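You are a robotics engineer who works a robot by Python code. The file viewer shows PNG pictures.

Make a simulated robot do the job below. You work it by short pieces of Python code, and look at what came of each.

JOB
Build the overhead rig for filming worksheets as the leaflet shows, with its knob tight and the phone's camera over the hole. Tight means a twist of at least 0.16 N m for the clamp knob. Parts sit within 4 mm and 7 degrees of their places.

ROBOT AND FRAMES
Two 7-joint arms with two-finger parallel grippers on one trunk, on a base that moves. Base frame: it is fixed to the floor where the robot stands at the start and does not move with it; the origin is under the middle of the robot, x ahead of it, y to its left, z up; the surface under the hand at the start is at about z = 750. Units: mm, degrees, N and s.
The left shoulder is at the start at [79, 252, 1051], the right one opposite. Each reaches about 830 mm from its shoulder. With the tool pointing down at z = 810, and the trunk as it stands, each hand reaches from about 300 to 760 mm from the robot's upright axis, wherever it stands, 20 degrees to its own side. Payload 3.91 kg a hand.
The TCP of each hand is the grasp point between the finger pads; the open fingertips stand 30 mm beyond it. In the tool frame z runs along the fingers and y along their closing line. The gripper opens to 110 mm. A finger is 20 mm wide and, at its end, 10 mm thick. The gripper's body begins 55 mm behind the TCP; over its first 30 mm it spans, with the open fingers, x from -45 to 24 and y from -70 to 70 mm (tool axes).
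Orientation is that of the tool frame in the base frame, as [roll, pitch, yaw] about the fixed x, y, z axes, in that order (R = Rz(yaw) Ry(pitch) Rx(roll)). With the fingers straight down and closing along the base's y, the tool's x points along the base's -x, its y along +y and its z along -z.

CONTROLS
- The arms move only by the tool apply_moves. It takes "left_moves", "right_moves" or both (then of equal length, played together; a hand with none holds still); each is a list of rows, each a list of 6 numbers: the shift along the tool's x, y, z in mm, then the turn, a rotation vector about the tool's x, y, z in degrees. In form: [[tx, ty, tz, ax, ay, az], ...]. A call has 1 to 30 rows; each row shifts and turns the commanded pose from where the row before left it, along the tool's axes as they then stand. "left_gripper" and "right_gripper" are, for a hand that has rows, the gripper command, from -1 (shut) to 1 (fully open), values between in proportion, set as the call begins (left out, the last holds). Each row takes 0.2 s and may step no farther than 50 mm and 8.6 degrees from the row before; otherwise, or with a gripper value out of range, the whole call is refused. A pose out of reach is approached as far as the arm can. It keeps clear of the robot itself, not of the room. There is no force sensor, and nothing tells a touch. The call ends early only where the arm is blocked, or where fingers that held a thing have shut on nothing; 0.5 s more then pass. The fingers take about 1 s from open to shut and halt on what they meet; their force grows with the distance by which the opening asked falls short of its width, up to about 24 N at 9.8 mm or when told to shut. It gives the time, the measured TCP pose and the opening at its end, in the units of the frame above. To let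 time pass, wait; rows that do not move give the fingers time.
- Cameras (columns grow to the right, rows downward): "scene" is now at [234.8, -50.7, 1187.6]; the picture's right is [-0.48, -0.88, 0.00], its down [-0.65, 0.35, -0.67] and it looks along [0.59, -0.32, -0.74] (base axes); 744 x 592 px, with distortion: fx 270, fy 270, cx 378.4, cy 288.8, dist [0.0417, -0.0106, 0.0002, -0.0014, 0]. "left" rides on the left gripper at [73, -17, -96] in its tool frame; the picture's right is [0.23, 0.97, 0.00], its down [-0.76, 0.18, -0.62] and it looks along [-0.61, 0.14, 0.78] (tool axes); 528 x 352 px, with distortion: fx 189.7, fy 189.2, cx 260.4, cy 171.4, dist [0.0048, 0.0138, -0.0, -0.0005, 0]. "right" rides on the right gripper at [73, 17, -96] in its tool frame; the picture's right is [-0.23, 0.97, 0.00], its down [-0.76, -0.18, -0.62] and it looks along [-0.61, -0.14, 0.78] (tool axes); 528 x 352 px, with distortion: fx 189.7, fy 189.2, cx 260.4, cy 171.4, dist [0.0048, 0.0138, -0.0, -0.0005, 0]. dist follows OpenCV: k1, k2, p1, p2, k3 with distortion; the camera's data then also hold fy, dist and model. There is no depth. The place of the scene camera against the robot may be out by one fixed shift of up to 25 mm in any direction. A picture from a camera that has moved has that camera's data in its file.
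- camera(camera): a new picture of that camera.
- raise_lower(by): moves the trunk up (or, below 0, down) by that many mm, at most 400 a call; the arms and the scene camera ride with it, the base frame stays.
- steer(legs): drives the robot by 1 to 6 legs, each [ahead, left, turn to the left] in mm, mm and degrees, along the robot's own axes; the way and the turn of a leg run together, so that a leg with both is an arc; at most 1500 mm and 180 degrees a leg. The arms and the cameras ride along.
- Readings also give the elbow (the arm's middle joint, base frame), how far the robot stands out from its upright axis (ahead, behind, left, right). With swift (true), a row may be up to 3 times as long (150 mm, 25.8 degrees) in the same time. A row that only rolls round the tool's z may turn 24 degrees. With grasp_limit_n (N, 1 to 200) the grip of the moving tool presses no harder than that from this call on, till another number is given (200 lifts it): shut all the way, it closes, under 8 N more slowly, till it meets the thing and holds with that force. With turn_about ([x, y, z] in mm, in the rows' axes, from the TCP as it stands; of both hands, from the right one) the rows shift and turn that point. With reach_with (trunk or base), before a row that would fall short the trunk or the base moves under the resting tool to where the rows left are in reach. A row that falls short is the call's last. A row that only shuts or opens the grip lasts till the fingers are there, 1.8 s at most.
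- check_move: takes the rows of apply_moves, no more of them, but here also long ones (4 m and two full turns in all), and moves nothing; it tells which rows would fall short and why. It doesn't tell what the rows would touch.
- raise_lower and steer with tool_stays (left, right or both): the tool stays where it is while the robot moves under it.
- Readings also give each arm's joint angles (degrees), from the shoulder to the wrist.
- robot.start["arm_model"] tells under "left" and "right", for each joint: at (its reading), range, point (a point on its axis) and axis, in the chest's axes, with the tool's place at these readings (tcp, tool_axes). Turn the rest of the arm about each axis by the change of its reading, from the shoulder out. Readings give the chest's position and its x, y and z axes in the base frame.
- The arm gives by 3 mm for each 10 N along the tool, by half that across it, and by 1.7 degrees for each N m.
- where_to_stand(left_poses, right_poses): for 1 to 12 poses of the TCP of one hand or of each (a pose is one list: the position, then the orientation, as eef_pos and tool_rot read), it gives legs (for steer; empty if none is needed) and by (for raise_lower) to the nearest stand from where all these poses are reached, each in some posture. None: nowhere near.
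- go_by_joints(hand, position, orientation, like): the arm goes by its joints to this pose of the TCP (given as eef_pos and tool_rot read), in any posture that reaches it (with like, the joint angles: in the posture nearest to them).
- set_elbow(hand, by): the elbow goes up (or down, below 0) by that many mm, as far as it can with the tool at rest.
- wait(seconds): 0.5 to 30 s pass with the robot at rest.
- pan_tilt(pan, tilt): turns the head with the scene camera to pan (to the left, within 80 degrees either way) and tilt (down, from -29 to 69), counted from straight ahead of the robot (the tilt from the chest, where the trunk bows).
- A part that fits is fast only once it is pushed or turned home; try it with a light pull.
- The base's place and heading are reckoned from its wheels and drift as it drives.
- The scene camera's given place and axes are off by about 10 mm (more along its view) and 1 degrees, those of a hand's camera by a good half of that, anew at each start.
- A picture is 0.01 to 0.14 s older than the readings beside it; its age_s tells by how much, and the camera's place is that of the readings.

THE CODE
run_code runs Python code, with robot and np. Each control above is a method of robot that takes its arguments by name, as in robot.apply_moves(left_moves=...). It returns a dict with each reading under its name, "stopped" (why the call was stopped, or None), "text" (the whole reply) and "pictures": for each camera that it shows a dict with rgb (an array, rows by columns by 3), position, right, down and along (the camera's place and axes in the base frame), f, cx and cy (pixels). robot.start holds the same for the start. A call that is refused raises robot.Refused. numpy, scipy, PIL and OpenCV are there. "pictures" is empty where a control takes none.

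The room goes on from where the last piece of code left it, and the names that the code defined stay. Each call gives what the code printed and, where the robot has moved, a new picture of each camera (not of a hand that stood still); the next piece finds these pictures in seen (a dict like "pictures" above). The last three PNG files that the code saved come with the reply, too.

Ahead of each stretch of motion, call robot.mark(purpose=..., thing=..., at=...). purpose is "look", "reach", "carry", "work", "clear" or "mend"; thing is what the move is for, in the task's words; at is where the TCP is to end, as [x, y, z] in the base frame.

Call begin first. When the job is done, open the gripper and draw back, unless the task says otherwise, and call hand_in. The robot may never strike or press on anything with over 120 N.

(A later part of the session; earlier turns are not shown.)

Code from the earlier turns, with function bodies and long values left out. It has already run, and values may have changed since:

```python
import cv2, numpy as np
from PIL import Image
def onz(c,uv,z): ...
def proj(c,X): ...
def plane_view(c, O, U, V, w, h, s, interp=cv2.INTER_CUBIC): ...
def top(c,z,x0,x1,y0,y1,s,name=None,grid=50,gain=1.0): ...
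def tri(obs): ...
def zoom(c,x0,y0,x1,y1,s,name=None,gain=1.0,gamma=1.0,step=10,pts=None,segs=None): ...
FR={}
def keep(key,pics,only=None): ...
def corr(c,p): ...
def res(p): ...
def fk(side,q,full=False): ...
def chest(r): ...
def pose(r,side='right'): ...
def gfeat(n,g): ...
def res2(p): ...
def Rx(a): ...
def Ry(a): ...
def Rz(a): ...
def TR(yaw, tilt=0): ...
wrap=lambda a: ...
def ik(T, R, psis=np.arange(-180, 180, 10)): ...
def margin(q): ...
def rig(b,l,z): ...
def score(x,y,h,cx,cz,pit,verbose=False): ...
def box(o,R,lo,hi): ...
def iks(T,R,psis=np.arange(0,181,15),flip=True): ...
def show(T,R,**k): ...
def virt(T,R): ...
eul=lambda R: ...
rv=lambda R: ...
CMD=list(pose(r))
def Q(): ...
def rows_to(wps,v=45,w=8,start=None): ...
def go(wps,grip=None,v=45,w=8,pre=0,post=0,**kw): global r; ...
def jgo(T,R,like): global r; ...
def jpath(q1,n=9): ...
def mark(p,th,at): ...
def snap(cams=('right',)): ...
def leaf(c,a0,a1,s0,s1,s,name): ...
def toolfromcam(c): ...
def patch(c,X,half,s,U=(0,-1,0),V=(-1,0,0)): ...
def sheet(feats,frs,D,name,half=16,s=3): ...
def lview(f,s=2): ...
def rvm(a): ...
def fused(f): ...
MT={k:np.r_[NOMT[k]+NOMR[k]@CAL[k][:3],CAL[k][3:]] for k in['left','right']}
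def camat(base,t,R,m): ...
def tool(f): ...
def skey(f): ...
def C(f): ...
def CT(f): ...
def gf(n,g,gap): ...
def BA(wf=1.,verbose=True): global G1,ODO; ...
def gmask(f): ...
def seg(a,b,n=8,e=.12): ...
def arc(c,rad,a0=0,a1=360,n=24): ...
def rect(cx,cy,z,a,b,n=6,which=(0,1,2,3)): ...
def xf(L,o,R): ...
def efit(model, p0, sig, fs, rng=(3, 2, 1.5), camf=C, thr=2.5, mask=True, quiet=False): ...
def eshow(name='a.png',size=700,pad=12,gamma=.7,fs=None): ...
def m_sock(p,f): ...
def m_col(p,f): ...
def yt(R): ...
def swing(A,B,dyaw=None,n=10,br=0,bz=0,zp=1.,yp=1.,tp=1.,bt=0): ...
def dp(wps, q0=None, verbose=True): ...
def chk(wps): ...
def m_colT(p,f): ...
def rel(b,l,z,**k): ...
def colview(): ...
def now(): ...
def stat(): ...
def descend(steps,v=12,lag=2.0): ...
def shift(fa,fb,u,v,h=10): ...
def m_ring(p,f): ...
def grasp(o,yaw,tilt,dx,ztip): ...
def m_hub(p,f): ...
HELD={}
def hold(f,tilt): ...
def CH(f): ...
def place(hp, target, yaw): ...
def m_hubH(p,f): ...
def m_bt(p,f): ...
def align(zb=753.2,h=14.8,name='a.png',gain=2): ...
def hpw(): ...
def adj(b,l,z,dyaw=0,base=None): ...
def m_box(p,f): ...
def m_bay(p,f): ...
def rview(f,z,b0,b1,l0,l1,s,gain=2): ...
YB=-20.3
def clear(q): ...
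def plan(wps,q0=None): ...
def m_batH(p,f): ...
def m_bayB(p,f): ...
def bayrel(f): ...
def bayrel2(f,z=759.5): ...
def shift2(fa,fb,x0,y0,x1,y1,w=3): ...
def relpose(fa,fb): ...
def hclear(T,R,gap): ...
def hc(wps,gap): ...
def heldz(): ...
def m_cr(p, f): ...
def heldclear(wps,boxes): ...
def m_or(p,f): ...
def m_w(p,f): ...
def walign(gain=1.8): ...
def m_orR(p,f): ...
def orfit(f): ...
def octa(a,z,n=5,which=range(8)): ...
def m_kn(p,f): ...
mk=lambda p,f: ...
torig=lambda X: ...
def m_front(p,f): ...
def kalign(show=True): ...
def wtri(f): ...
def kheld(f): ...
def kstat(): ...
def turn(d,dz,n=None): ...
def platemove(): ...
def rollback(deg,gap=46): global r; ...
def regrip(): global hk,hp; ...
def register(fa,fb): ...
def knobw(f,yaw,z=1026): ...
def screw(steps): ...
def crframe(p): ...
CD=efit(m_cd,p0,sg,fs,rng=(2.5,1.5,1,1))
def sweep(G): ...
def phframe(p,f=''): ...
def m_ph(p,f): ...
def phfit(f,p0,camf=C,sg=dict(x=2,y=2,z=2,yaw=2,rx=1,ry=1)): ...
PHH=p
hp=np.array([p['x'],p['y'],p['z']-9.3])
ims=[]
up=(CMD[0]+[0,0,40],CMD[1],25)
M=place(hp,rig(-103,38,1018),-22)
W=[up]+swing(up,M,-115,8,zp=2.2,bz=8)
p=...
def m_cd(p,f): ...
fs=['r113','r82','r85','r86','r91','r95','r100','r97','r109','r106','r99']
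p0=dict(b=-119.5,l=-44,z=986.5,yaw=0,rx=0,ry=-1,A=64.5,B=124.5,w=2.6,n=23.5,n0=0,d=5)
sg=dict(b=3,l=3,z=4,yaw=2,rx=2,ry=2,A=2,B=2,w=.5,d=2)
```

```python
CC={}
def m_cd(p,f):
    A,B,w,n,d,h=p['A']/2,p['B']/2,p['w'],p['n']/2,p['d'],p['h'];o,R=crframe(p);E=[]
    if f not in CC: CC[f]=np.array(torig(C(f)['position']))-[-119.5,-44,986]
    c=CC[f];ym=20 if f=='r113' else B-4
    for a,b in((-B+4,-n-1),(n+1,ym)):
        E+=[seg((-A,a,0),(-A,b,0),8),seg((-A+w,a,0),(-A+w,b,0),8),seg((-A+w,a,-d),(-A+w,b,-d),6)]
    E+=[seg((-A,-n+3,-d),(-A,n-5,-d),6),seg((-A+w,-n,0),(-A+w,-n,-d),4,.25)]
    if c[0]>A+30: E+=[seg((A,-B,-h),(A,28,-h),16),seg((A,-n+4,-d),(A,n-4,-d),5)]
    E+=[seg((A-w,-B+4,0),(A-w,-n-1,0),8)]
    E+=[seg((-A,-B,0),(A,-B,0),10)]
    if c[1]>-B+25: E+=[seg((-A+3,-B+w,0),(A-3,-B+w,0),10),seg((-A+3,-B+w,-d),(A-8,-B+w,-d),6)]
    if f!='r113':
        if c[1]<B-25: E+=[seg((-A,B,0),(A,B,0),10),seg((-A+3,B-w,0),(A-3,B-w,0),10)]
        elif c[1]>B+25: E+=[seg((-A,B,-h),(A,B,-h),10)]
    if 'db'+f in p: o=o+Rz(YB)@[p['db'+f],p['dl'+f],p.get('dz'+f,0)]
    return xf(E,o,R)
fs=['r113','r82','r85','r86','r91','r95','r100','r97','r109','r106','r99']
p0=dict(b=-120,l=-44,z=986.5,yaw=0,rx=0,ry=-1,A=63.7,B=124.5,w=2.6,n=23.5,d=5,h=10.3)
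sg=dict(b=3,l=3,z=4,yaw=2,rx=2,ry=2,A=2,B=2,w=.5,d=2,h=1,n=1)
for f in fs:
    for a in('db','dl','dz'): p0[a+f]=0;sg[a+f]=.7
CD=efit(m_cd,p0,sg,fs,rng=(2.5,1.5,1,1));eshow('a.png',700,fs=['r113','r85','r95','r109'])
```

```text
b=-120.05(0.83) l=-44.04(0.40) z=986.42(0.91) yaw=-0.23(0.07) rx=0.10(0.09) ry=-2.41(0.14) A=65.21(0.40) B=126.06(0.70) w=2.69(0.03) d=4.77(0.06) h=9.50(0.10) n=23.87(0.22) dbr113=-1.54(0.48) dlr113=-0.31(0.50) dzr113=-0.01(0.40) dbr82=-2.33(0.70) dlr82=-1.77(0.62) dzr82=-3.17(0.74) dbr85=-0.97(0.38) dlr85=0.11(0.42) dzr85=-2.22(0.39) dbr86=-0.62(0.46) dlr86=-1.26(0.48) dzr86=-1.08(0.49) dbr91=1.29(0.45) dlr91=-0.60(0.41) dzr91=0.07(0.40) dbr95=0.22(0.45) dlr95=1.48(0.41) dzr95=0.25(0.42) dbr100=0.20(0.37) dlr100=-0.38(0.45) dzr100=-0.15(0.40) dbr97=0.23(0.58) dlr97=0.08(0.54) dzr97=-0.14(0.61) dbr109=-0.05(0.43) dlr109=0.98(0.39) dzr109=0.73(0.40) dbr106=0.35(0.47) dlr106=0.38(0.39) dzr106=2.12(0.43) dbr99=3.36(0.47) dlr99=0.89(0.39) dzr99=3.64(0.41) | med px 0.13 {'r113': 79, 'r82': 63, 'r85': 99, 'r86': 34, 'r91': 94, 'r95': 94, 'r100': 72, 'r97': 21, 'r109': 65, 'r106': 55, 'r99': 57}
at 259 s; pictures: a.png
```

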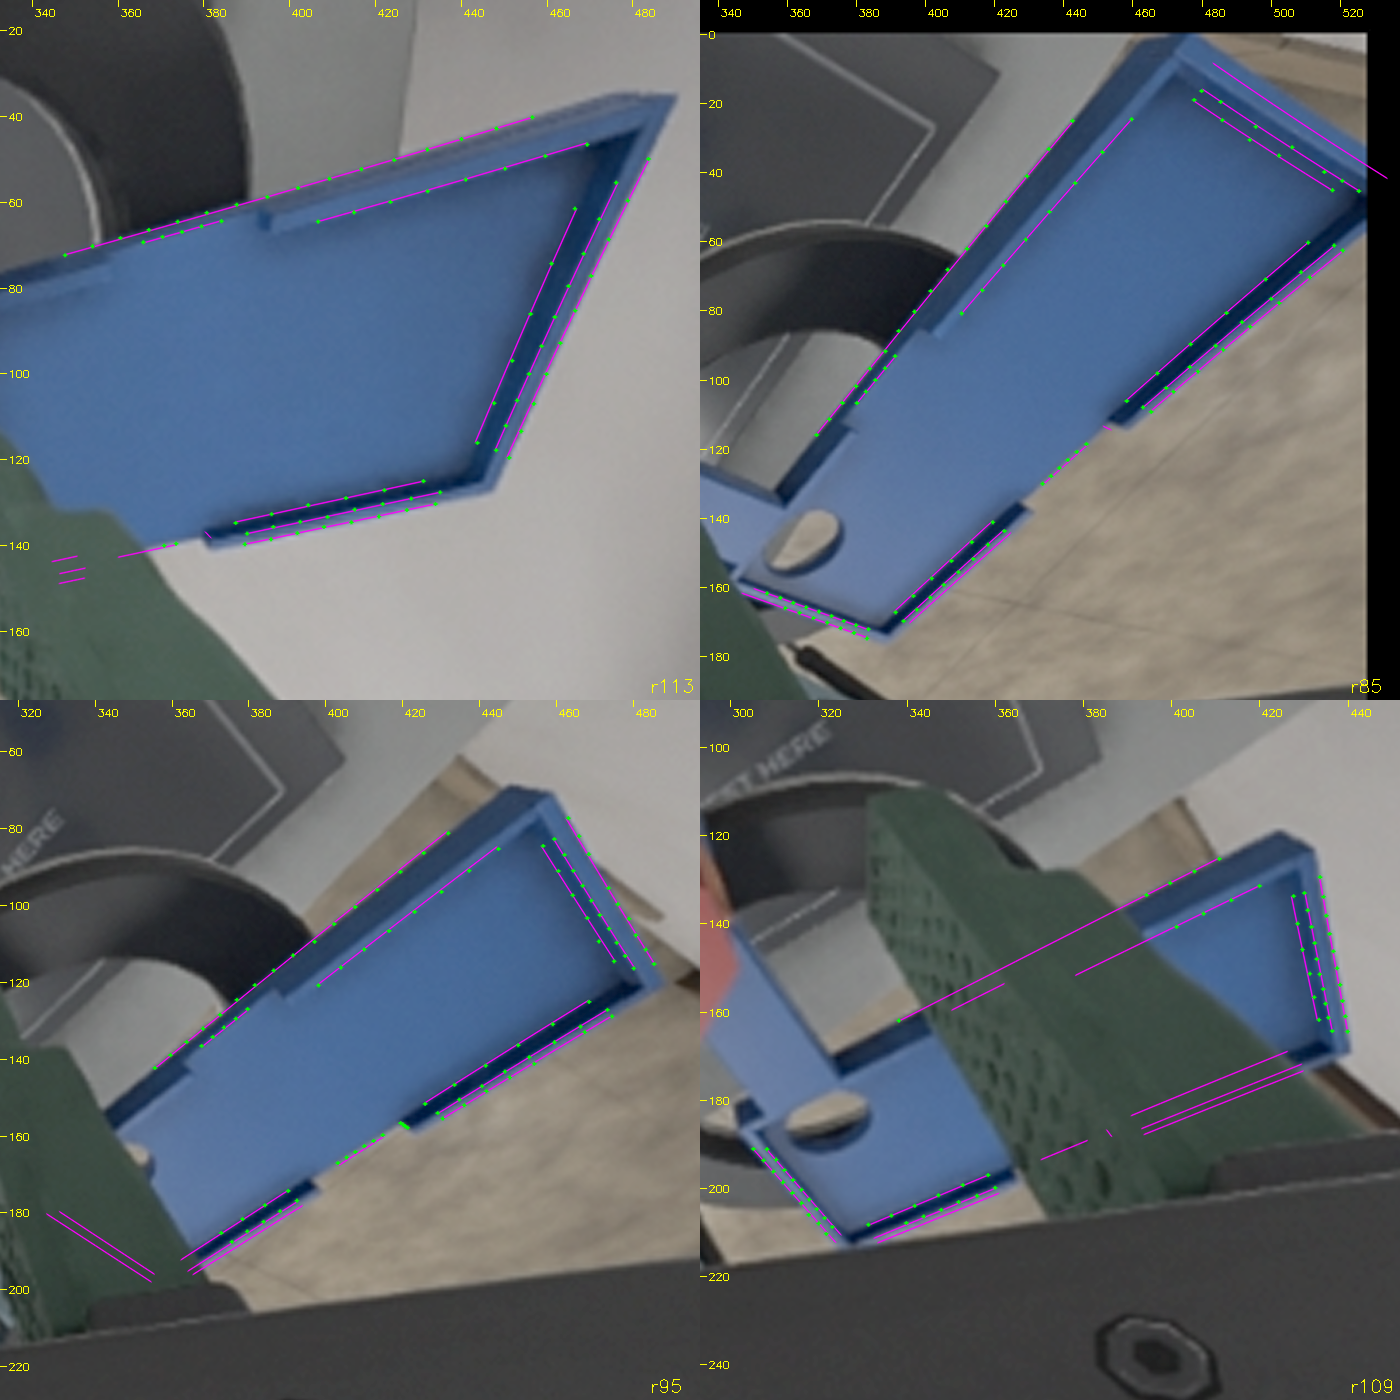

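```python
c0={a:b for a,b in CD.items() if not a.startswith(('db','dl','dz'))}
for f in('r113','r109','r106','r100','r85','r67'):
    q=efit(m_cd,c0,dict(b=3,l=3,z=3,yaw=2,rx=2,ry=2),[f],rng=(2.5,1.5,1,1))
    if f=='r113': CD2=q
```

```text
b=-121.85(0.13) l=-43.99(0.54) z=985.45(0.36) yaw=0.15(0.23) rx=-1.25(0.55) ry=-2.32(0.29) | med px 0.12 {'r113': 79}
b=-119.92(0.17) l=-42.85(0.12) z=987.20(0.13) yaw=-0.48(0.18) rx=-0.27(0.24) ry=-2.04(0.32) | med px 0.11 {'r109': 66}
b=-119.05(0.31) l=-43.76(0.27) z=988.33(0.38) yaw=-1.28(0.33) rx=-0.10(0.62) ry=-2.31(0.29) | med px 0.11 {'r106': 52}
b=-119.95(0.18) l=-44.57(0.18) z=986.09(0.24) yaw=-0.41(0.28) rx=0.62(0.30) ry=-2.62(0.14) | med px 0.12 {'r100': 72}
b=-119.66(0.12) l=-44.83(0.07) z=985.95(0.12) yaw=0.08(0.11) rx=0.10(0.13) ry=-2.94(0.10) | med px 0.13 {'r85': 117}
b=-119.68(1.03) l=-43.96(1.07) z=986.26(1.60) yaw=0.31(0.52) rx=-0.55(0.65) ry=-2.56(0.83) | med px 0.11 {'r67': 50}
at 259 s; pictures: none, as the robot has not moved
```

```python
CR={**c0,'b':-120.7,'l':-44.1,'z':986.3,'yaw':-.2,'rx':0,'ry':-2.2}
Rh=rvm([0,.7,0]);hp=np.array([.7,.1,765.1-9.3])
def oncradle(h,yaw=-90,dx=0,dy=0,cr=None):
    o,R=crframe(cr or CR);Z=R@Rz(yaw)@Rh.T;return o+R@[dx,dy,h]+Z@(HELD['T']-hp),Z@HELD['R']
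W=[place(hp,rig(-116,-5,1014),-68),oncradle(16),(*oncradle(5),10)];hc(W,57);heldclear(W,[([-60,-29,-2],[60,29,10])])
if plan(W):
    go(W);k=snap(('right','scene'));f=f'r{k}';p=phfit(f,PHH,CH);heldz()
    zoom(C(f),170,0,360,215,5,'a.png',gamma=.7,segs=box(*crframe(CR),[-32.6,-63,0],[32.6,63,0]))
    zoom(C(f),170,0,360,215,5,'b.png',gamma=.7)
```

```text
hand clear [26, 15, 7]
held clear [22, 9, 0]
margin [18, 21, 22] 
psi [65, 65, 65] maxstep 39 
clear [153, 151, 141] 
end q [110. 123. -82. 102. -88.  93. 104.]
4 every row is in reach
t 262.4 stop None | tcp [ 482.06 -643.89 1026.52] err(rig) [-0.73 -0.41  3.17] rot [-0.05 -0.12 -0.15] gap 57.4 q [110. 124. -82. 102. -88.  93. 104.] elb [ 174. -578. 1184.]
frame 114
x=0.77(0.04) y=0.20(0.06) z=765.43(0.14) yaw=-0.04(0.08) rx=0.34(0.32) ry=0.43(0.13) | med px 0.12 {'r114': 101}
held [-121.56  -44.54  994.47]
at 262 s; pictures: scene, right, a.png, b.png
```

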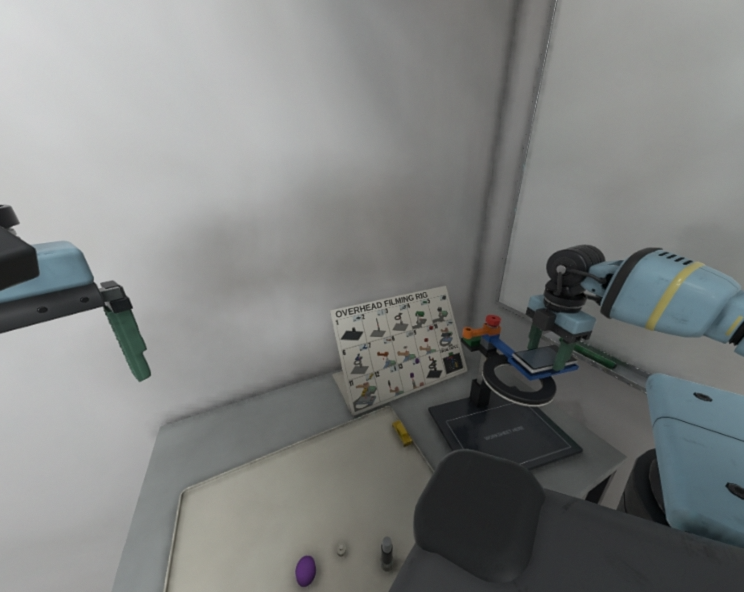

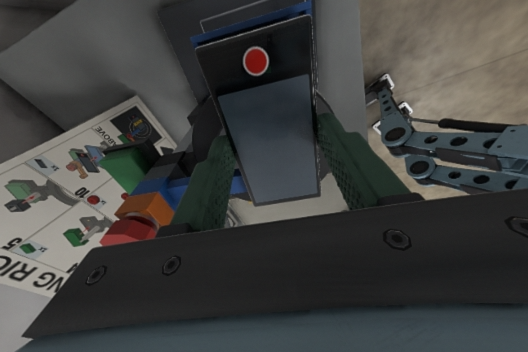

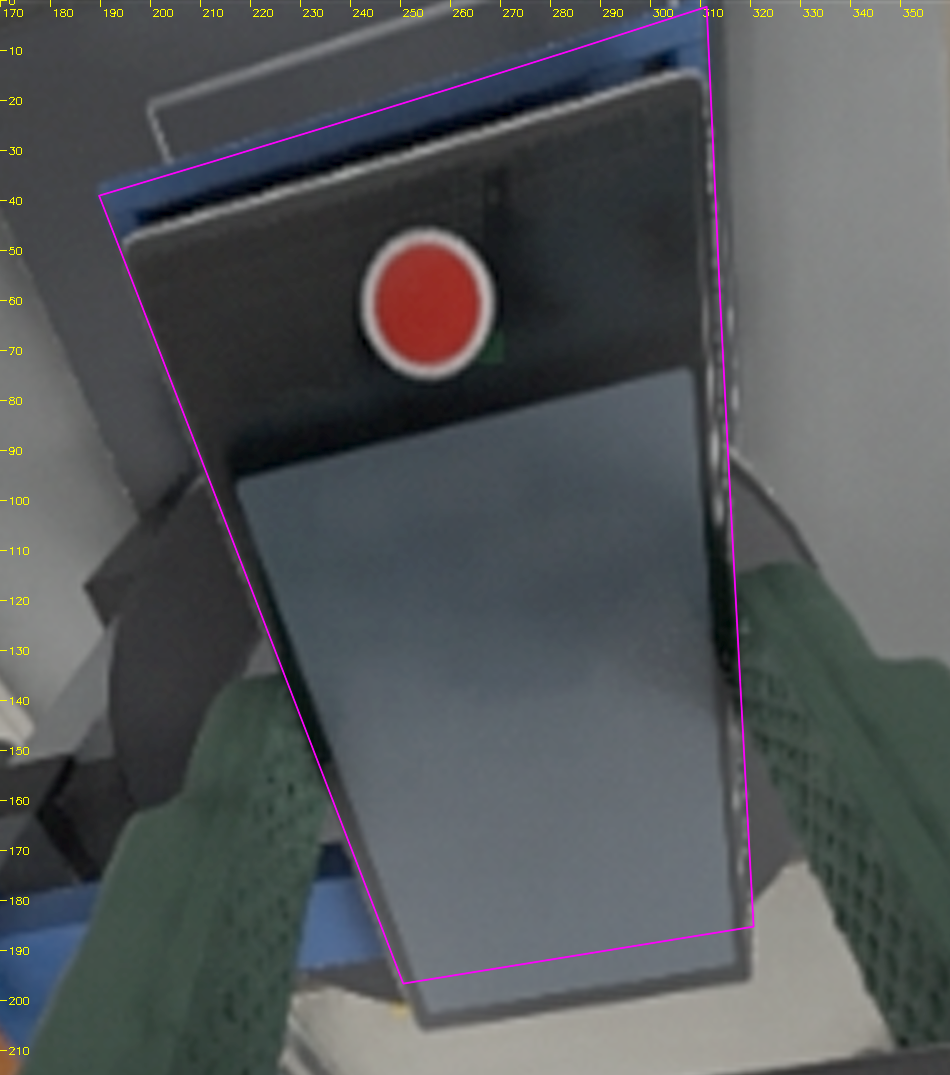

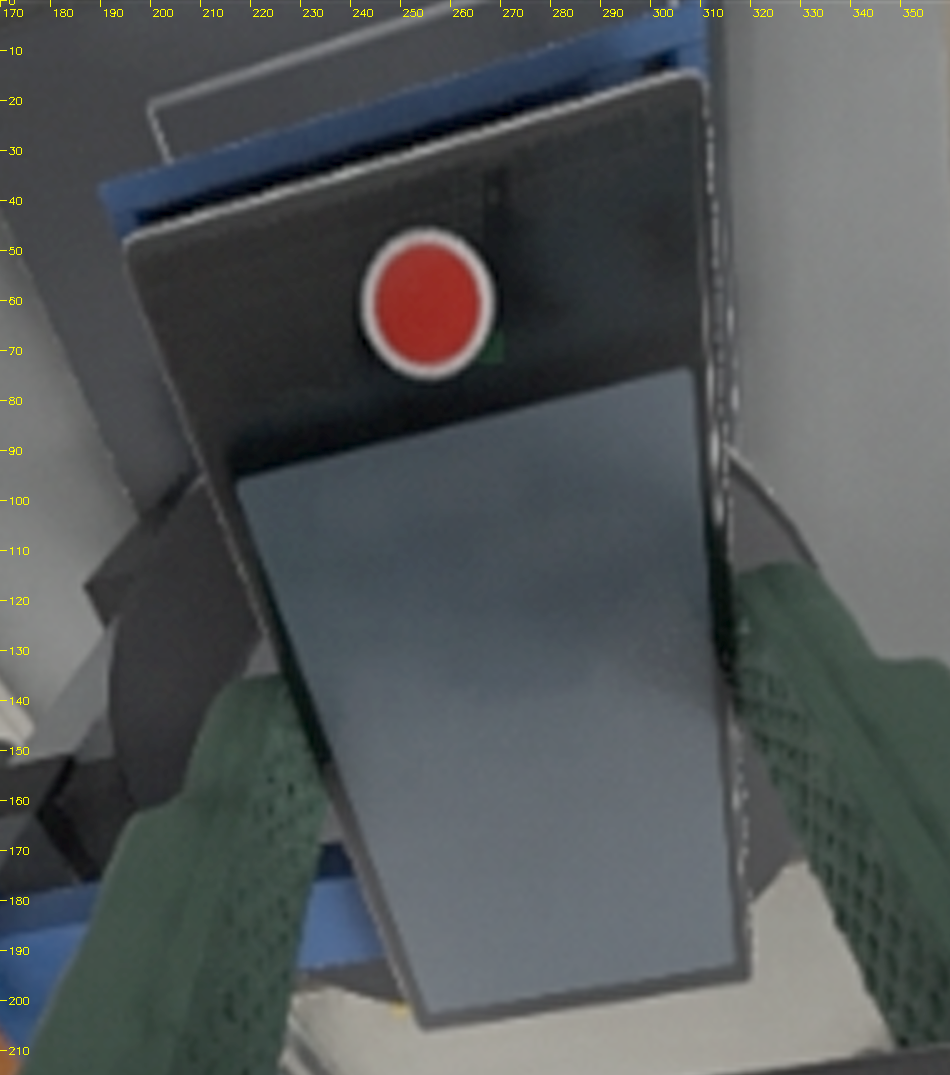

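```python
def m_end(p,f):
    A=p['A']/2;w=p['w']
    E=[seg((0,-A,0),(0,A,0),16),seg((-w,-A+w,0),(-w,A-w,0),12),seg((-.3,A,0),(-4,A,0),5,.15),seg((-.3,-A,0),(-4,-A,0),5,.15)]
    return xf(E,[p['x'],p['y'],p['z']],Rz(p['yaw']))
def endfit(f,zr,x=64.5):
    q=efit(m_end,dict(x=x,y=.5,z=zr,yaw=0,A=65.2,w=2.7),dict(x=3,y=3,z=3,yaw=2,w=.3),[f],camf=CH,rng=(3,2,1.5,1),mask=False);return q
q=endfit('r114',747.6);eshow('a.png',1000)
top(CH('r114'),764.6,50,70,-40,40,16,'b.png',grid=5,gain=2)
top(CH('r114'),765.8,-70,-45,-40,40,16,'c.png',grid=5,gain=1.5)
```

```text
x=64.22(0.04) y=0.82(0.05) z=746.33(0.21) yaw=-0.00(0.12) w=3.24(0.05) | med px 0.09 {'r114': 36}
at 262 s; pictures: a.png, b.png, c.png
```

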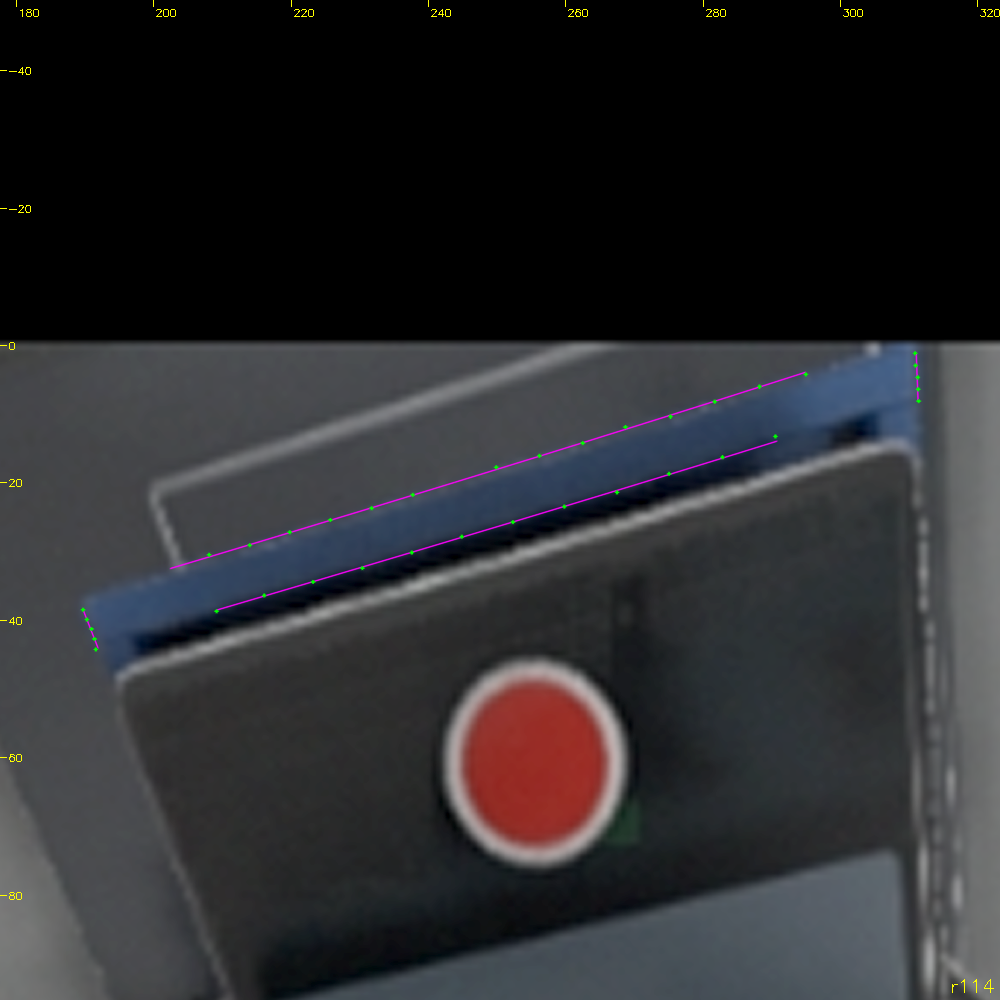

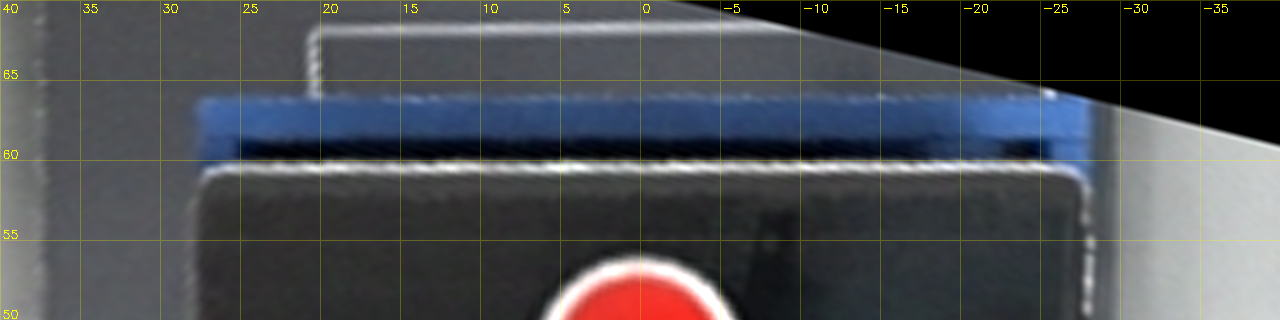

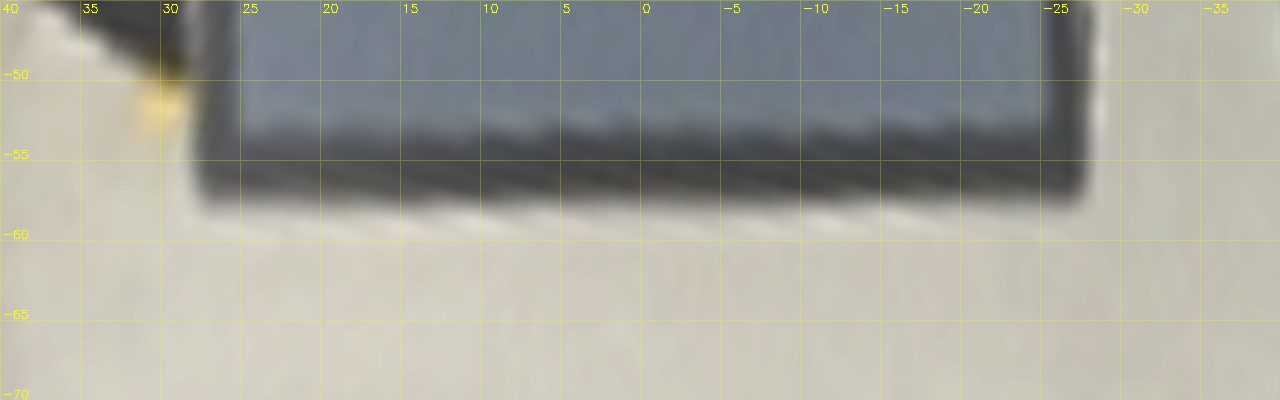

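```python
def hmove(x,y,z,v=10,**kw): return go([(CMD[0]+CMD[1]@HELD['R'].T@[x,y,z],CMD[1])],v=v,**kw)
hmove(.1,.4,-4.5);k=snap();f=f'r{k}';heldz();q=endfit(f,751.5);eshow('a.png',900)
```

```text
t 262.9 stop None | tcp [ 482.12 -643.77 1022.41] err(rig) [-1.28 -0.13  3.54] rot [-0.01 -0.11 -0.11] gap 57.4 q [111. 124. -82. 102. -89.  93. 104.] elb [ 173. -576. 1182.]
frame 115
held [-121.54  -44.39  990.36]
x=64.07(0.03) y=1.16(0.06) z=751.05(0.23) yaw=0.05(0.09) w=3.19(0.05) | med px 0.08 {'r115': 38}
at 263 s; pictures: scene, right, a.png
```

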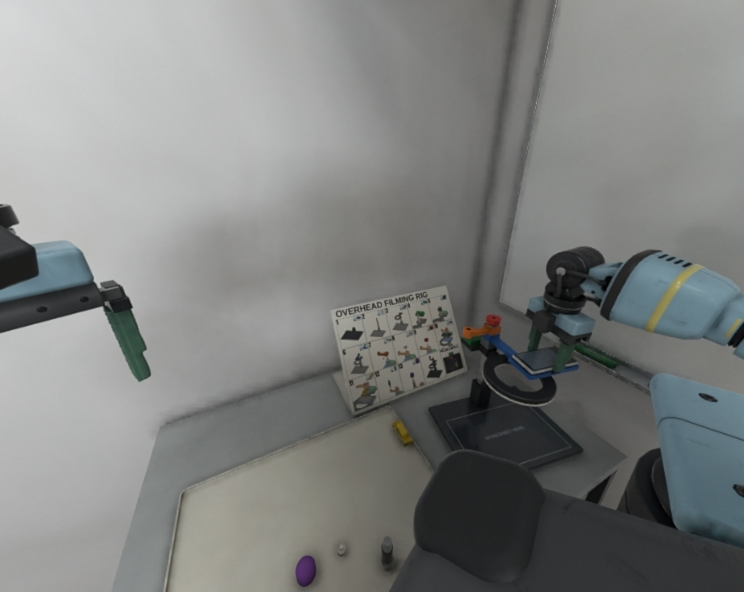

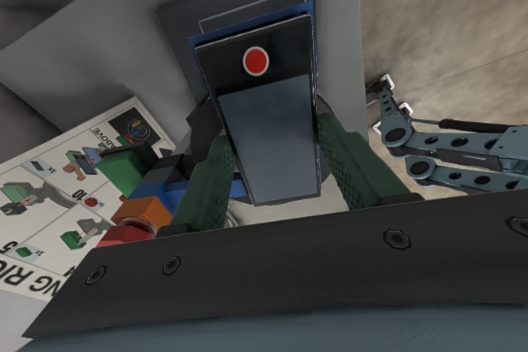

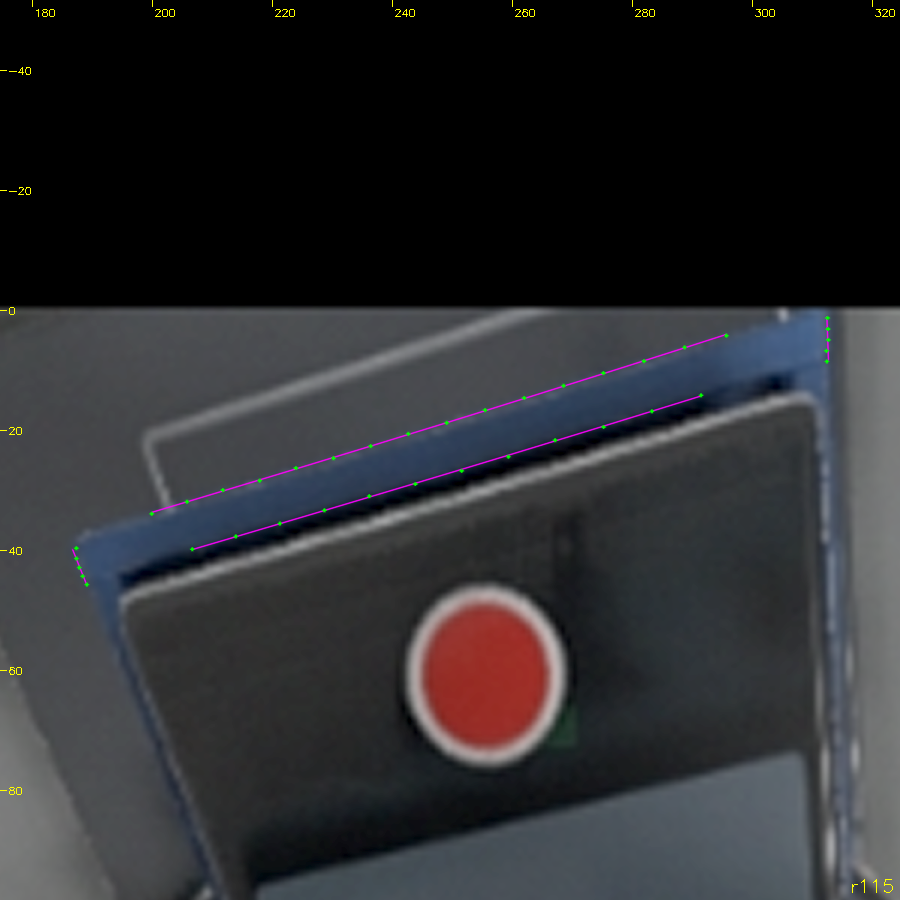

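```python
hmove(0.1,1.0,-3.2);k=snap();f=f'r{k}';heldz();q=endfit(f,754.3);eshow('a.png',900)
```

```text
t 263.4 stop None | tcp [ 483.73 -644.6  1019.19] err(rig) [-0.61 -0.2   3.48] rot [ 0.03 -0.06 -0.11] gap 57.4 q [111. 123. -83. 102. -89.  93. 104.] elb [ 176. -574. 1182.]
frame 116
held [-119.77  -44.59  987.14]
x=62.90(0.03) y=-0.68(0.05) z=753.41(0.21) yaw=0.01(0.09) w=0.01(0.04) | med px 0.06 {'r116': 36}
at 263 s; pictures: scene, right, a.png
```

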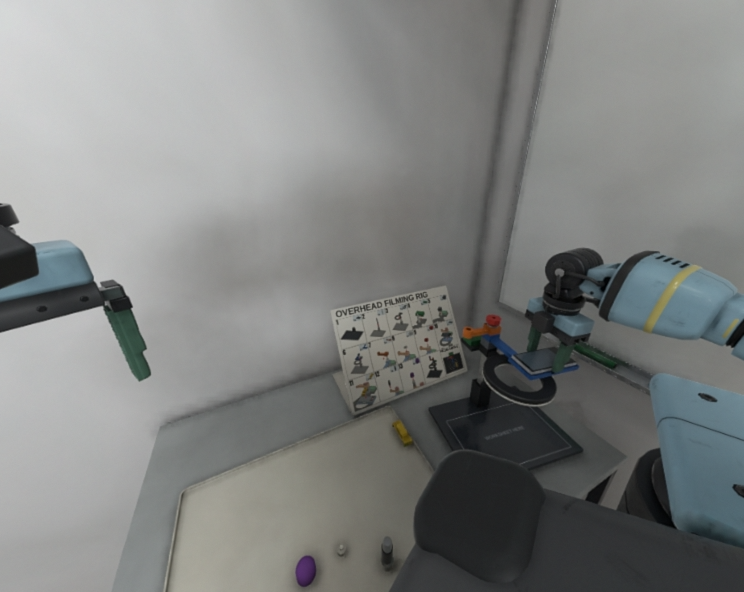

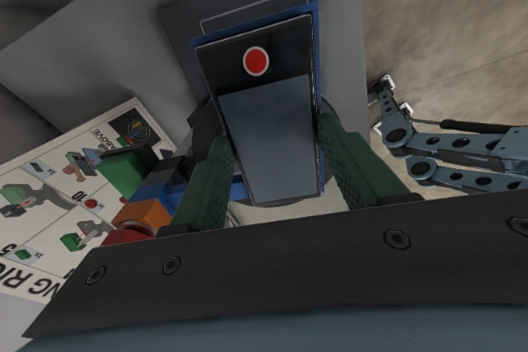

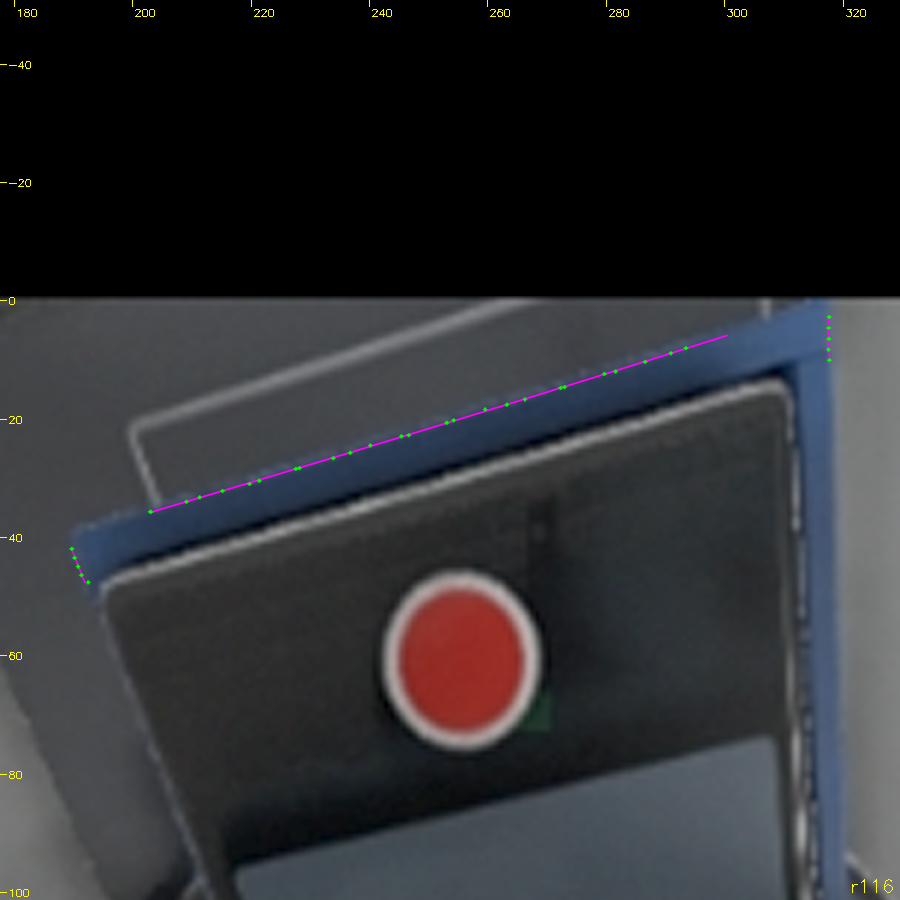

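```python
def m_end(p,f):
    A=p['A']/2
    E=[seg((0,-A,0),(0,A,0),16),seg((-.3,A,0),(-4,A,0),5,.15),seg((-.3,-A,0),(-46,-A,0),16,.03)]
    return xf(E,[p['x'],p['y'],p['z']],Rz(p['yaw'])@rvm([0,.7,0]))
def endfit(f,zr,x=63.8): return efit(m_end,dict(x=x,y=0,z=zr,yaw=0,A=65.2),dict(x=3,y=3,z=3,yaw=2),[f],camf=CH,rng=(3,2,1.5,1),mask=False)
q=endfit(f,754)
if abs(q['yaw'])<.4:
    hmove(-.6,-.55,-4,v=6);k=snap();f=f'r{k}';heldz();q=endfit(f,757.5);p=phfit(f,PHH,CH);zoom(C(f),170,0,360,215,5,'a.png',gamma=.7)
```

```text
x=62.90(0.03) y=-0.69(0.06) z=753.56(0.22) yaw=-0.03(0.11) | med px 0.11 {'r116': 36}
t 264.1 stop None | tcp [ 483.74 -644.67 1015.42] err(rig) [-0.18 -0.82  3.74] rot [-0.04 -0.06 -0.08] gap 57.4 q [111. 123. -84. 102. -89.  92. 104.] elb [ 175. -573. 1182.]
frame 117
held [-119.74  -44.69  983.37]
x=63.81(0.03) y=-0.29(0.05) z=757.20(0.20) yaw=-0.09(0.10) | med px 0.11 {'r117': 37}
x=0.13(0.06) y=0.07(0.05) z=763.93(0.15) yaw=0.18(0.07) rx=0.30(0.43) ry=1.74(0.15) | med px 0.14 {'r117': 88}
at 264 s; pictures: scene, right, a.png
```

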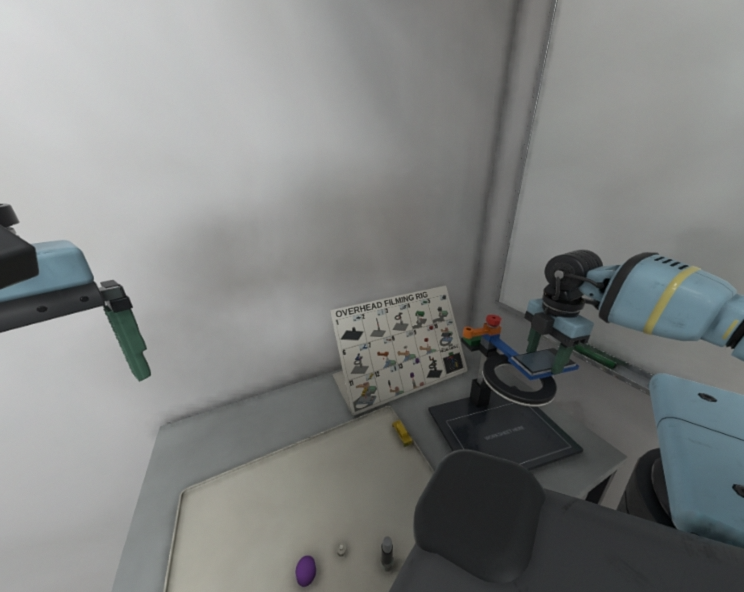

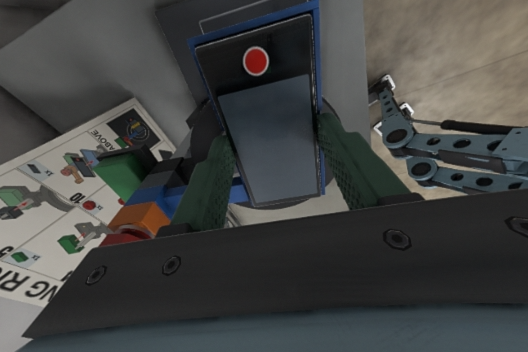

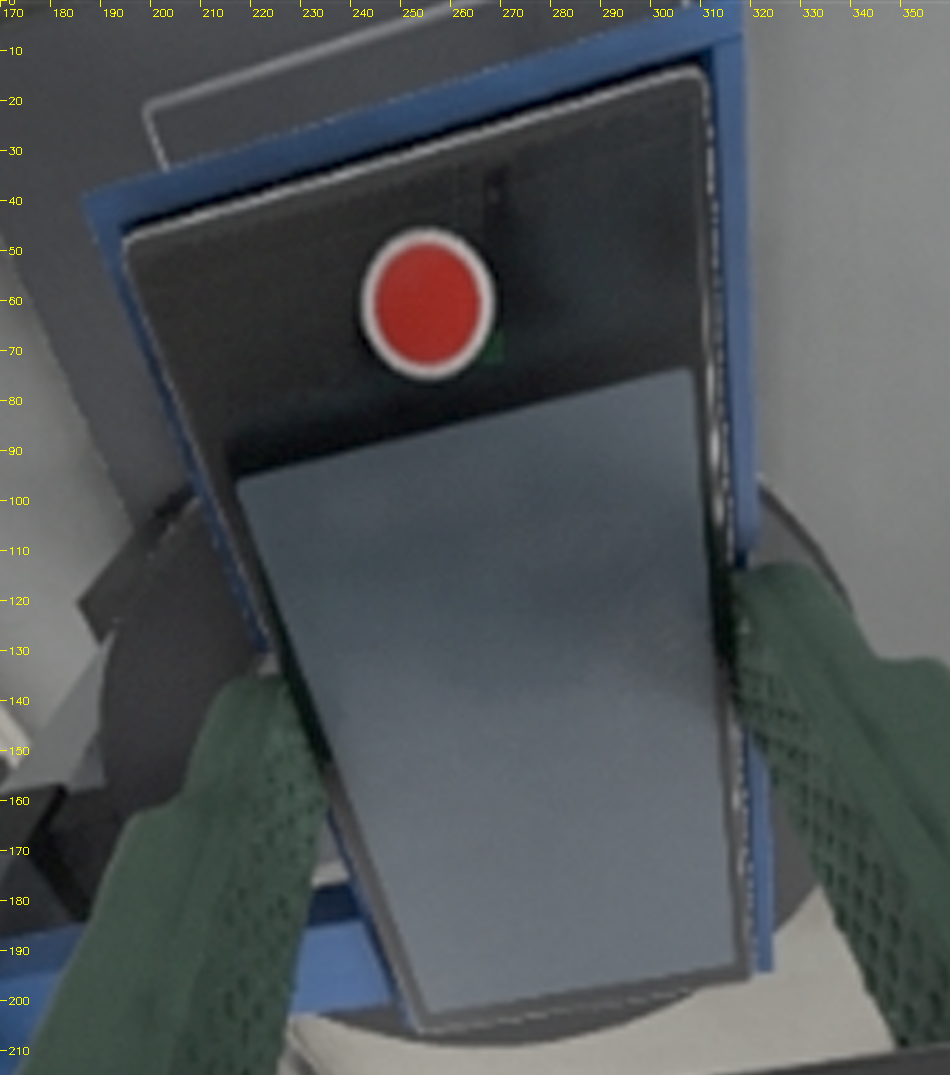

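```python
hmove(0,-.2,-3.8,v=6);k=snap();f=f'r{k}';heldz();q=endfit(f,760.5);print(shift2('r116',f,235,40,275,85),shift2('r116',f,255,185,310,203));zoom(C(f),170,0,360,215,5,'a.png',gamma=.7)
```

```text
t 264.8 stop None | tcp [ 483.66 -643.67 1012.21] err(rig) [-0.55  0.14  4.33] rot [ 0.01 -0.04 -0.23] gap 57.4 q [111. 123. -84. 102. -89.  91. 104.] elb [ 175. -573. 1182.]
frame 118
held [-120.18  -43.76  980.16]
x=63.75(0.03) y=-0.20(0.05) z=758.55(0.18) yaw=-0.20(0.10) | med px 0.13 {'r118': 37}
(0.0, 0.0, 1.0) (2.45, 3.0, 0.76)
at 265 s; pictures: scene, right, a.png
```

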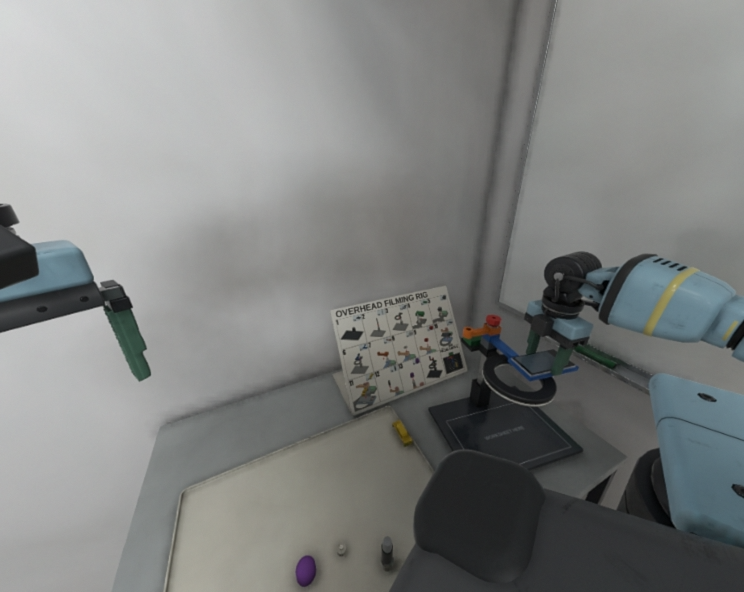

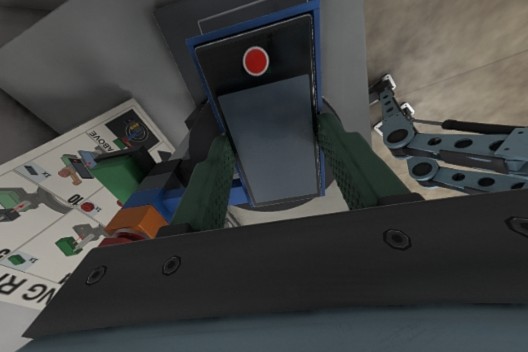

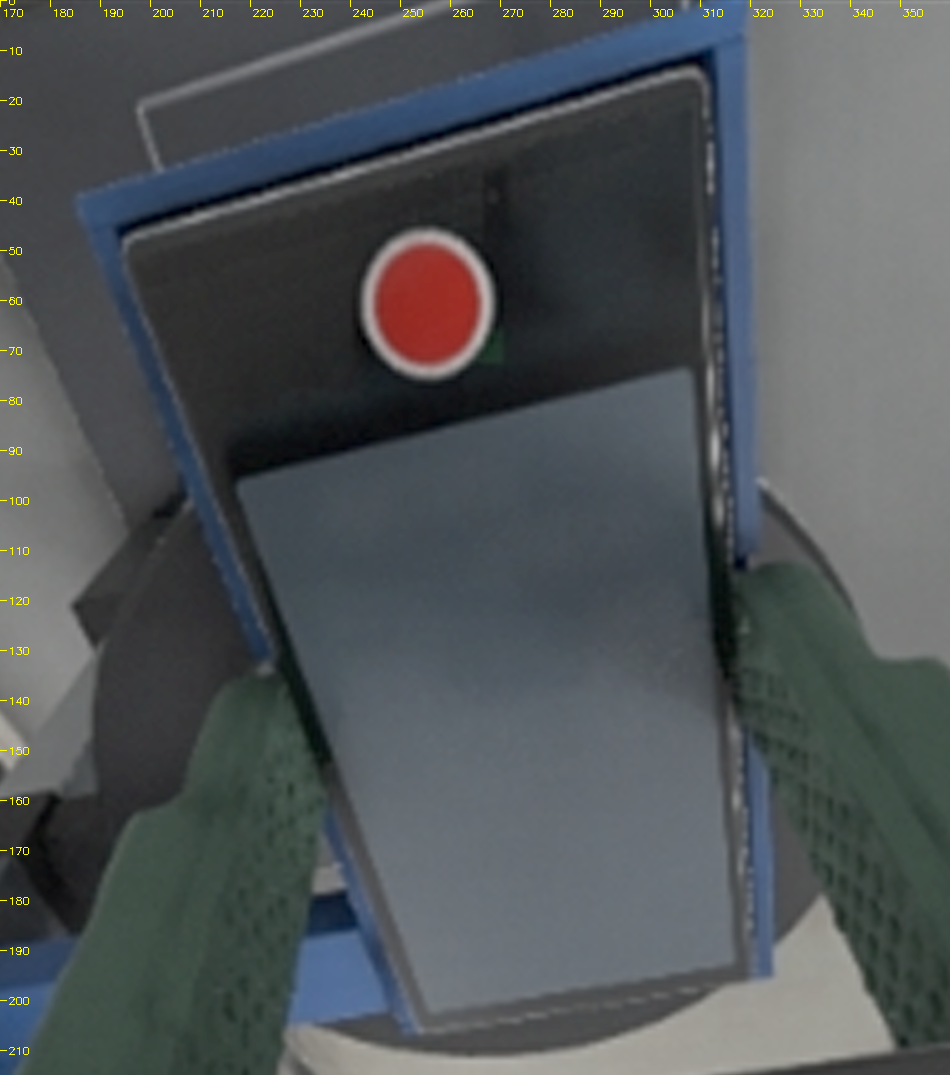

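```python
mark('clear','phone',CMD[0]+[0,0,45])
go([(CMD[0]+[0,0,1.5],CMD[1])],grip=70,post=1);k=snap(('right','scene'));f=f'r{k}';q=endfit(f,758.5);p=phfit(f,PHH,CH);zoom(C(f),170,0,360,215,5,'a.png',gamma=.7)
zoom(C(f's{k}'),495,325,595,395,10,'b.png',gamma=.7)
c=rig(0,0,0)*0+[673.5,-399,765]
Image.fromarray(np.vstack([np.hstack([zoom(C(f),*(proj(C(f),c)[0]-h),*(proj(C(f),c)[0]+h+1),240/h,gamma=.7,step=20)[:480,:480] for f,h in row]) for row in((('r52',45),('r54',60),('r55',70)),(('r32',45),('r36',45),('r113',35)))])).save('c.png')
```

```text
t 265.4 stop None | tcp [ 483.16 -643.54 1012.75] err(rig) [-1.06  0.09  3.37] rot [ 0.08 -0.09 -0.21] gap 70.4 q [111. 123. -84. 102. -89.  92. 104.] elb [ 175. -573. 1182.]
frame 119
x=64.30(0.03) y=0.13(0.04) z=758.74(0.15) yaw=-0.05(0.10) | med px 0.10 {'r119': 37}
x=1.26(0.03) y=0.01(0.07) z=765.75(0.13) yaw=0.33(0.07) rx=-0.68(0.47) ry=0.64(0.14) | med px 0.13 {'r119': 98}
at 265 s; pictures: scene, right, a.png, b.png, c.png
```

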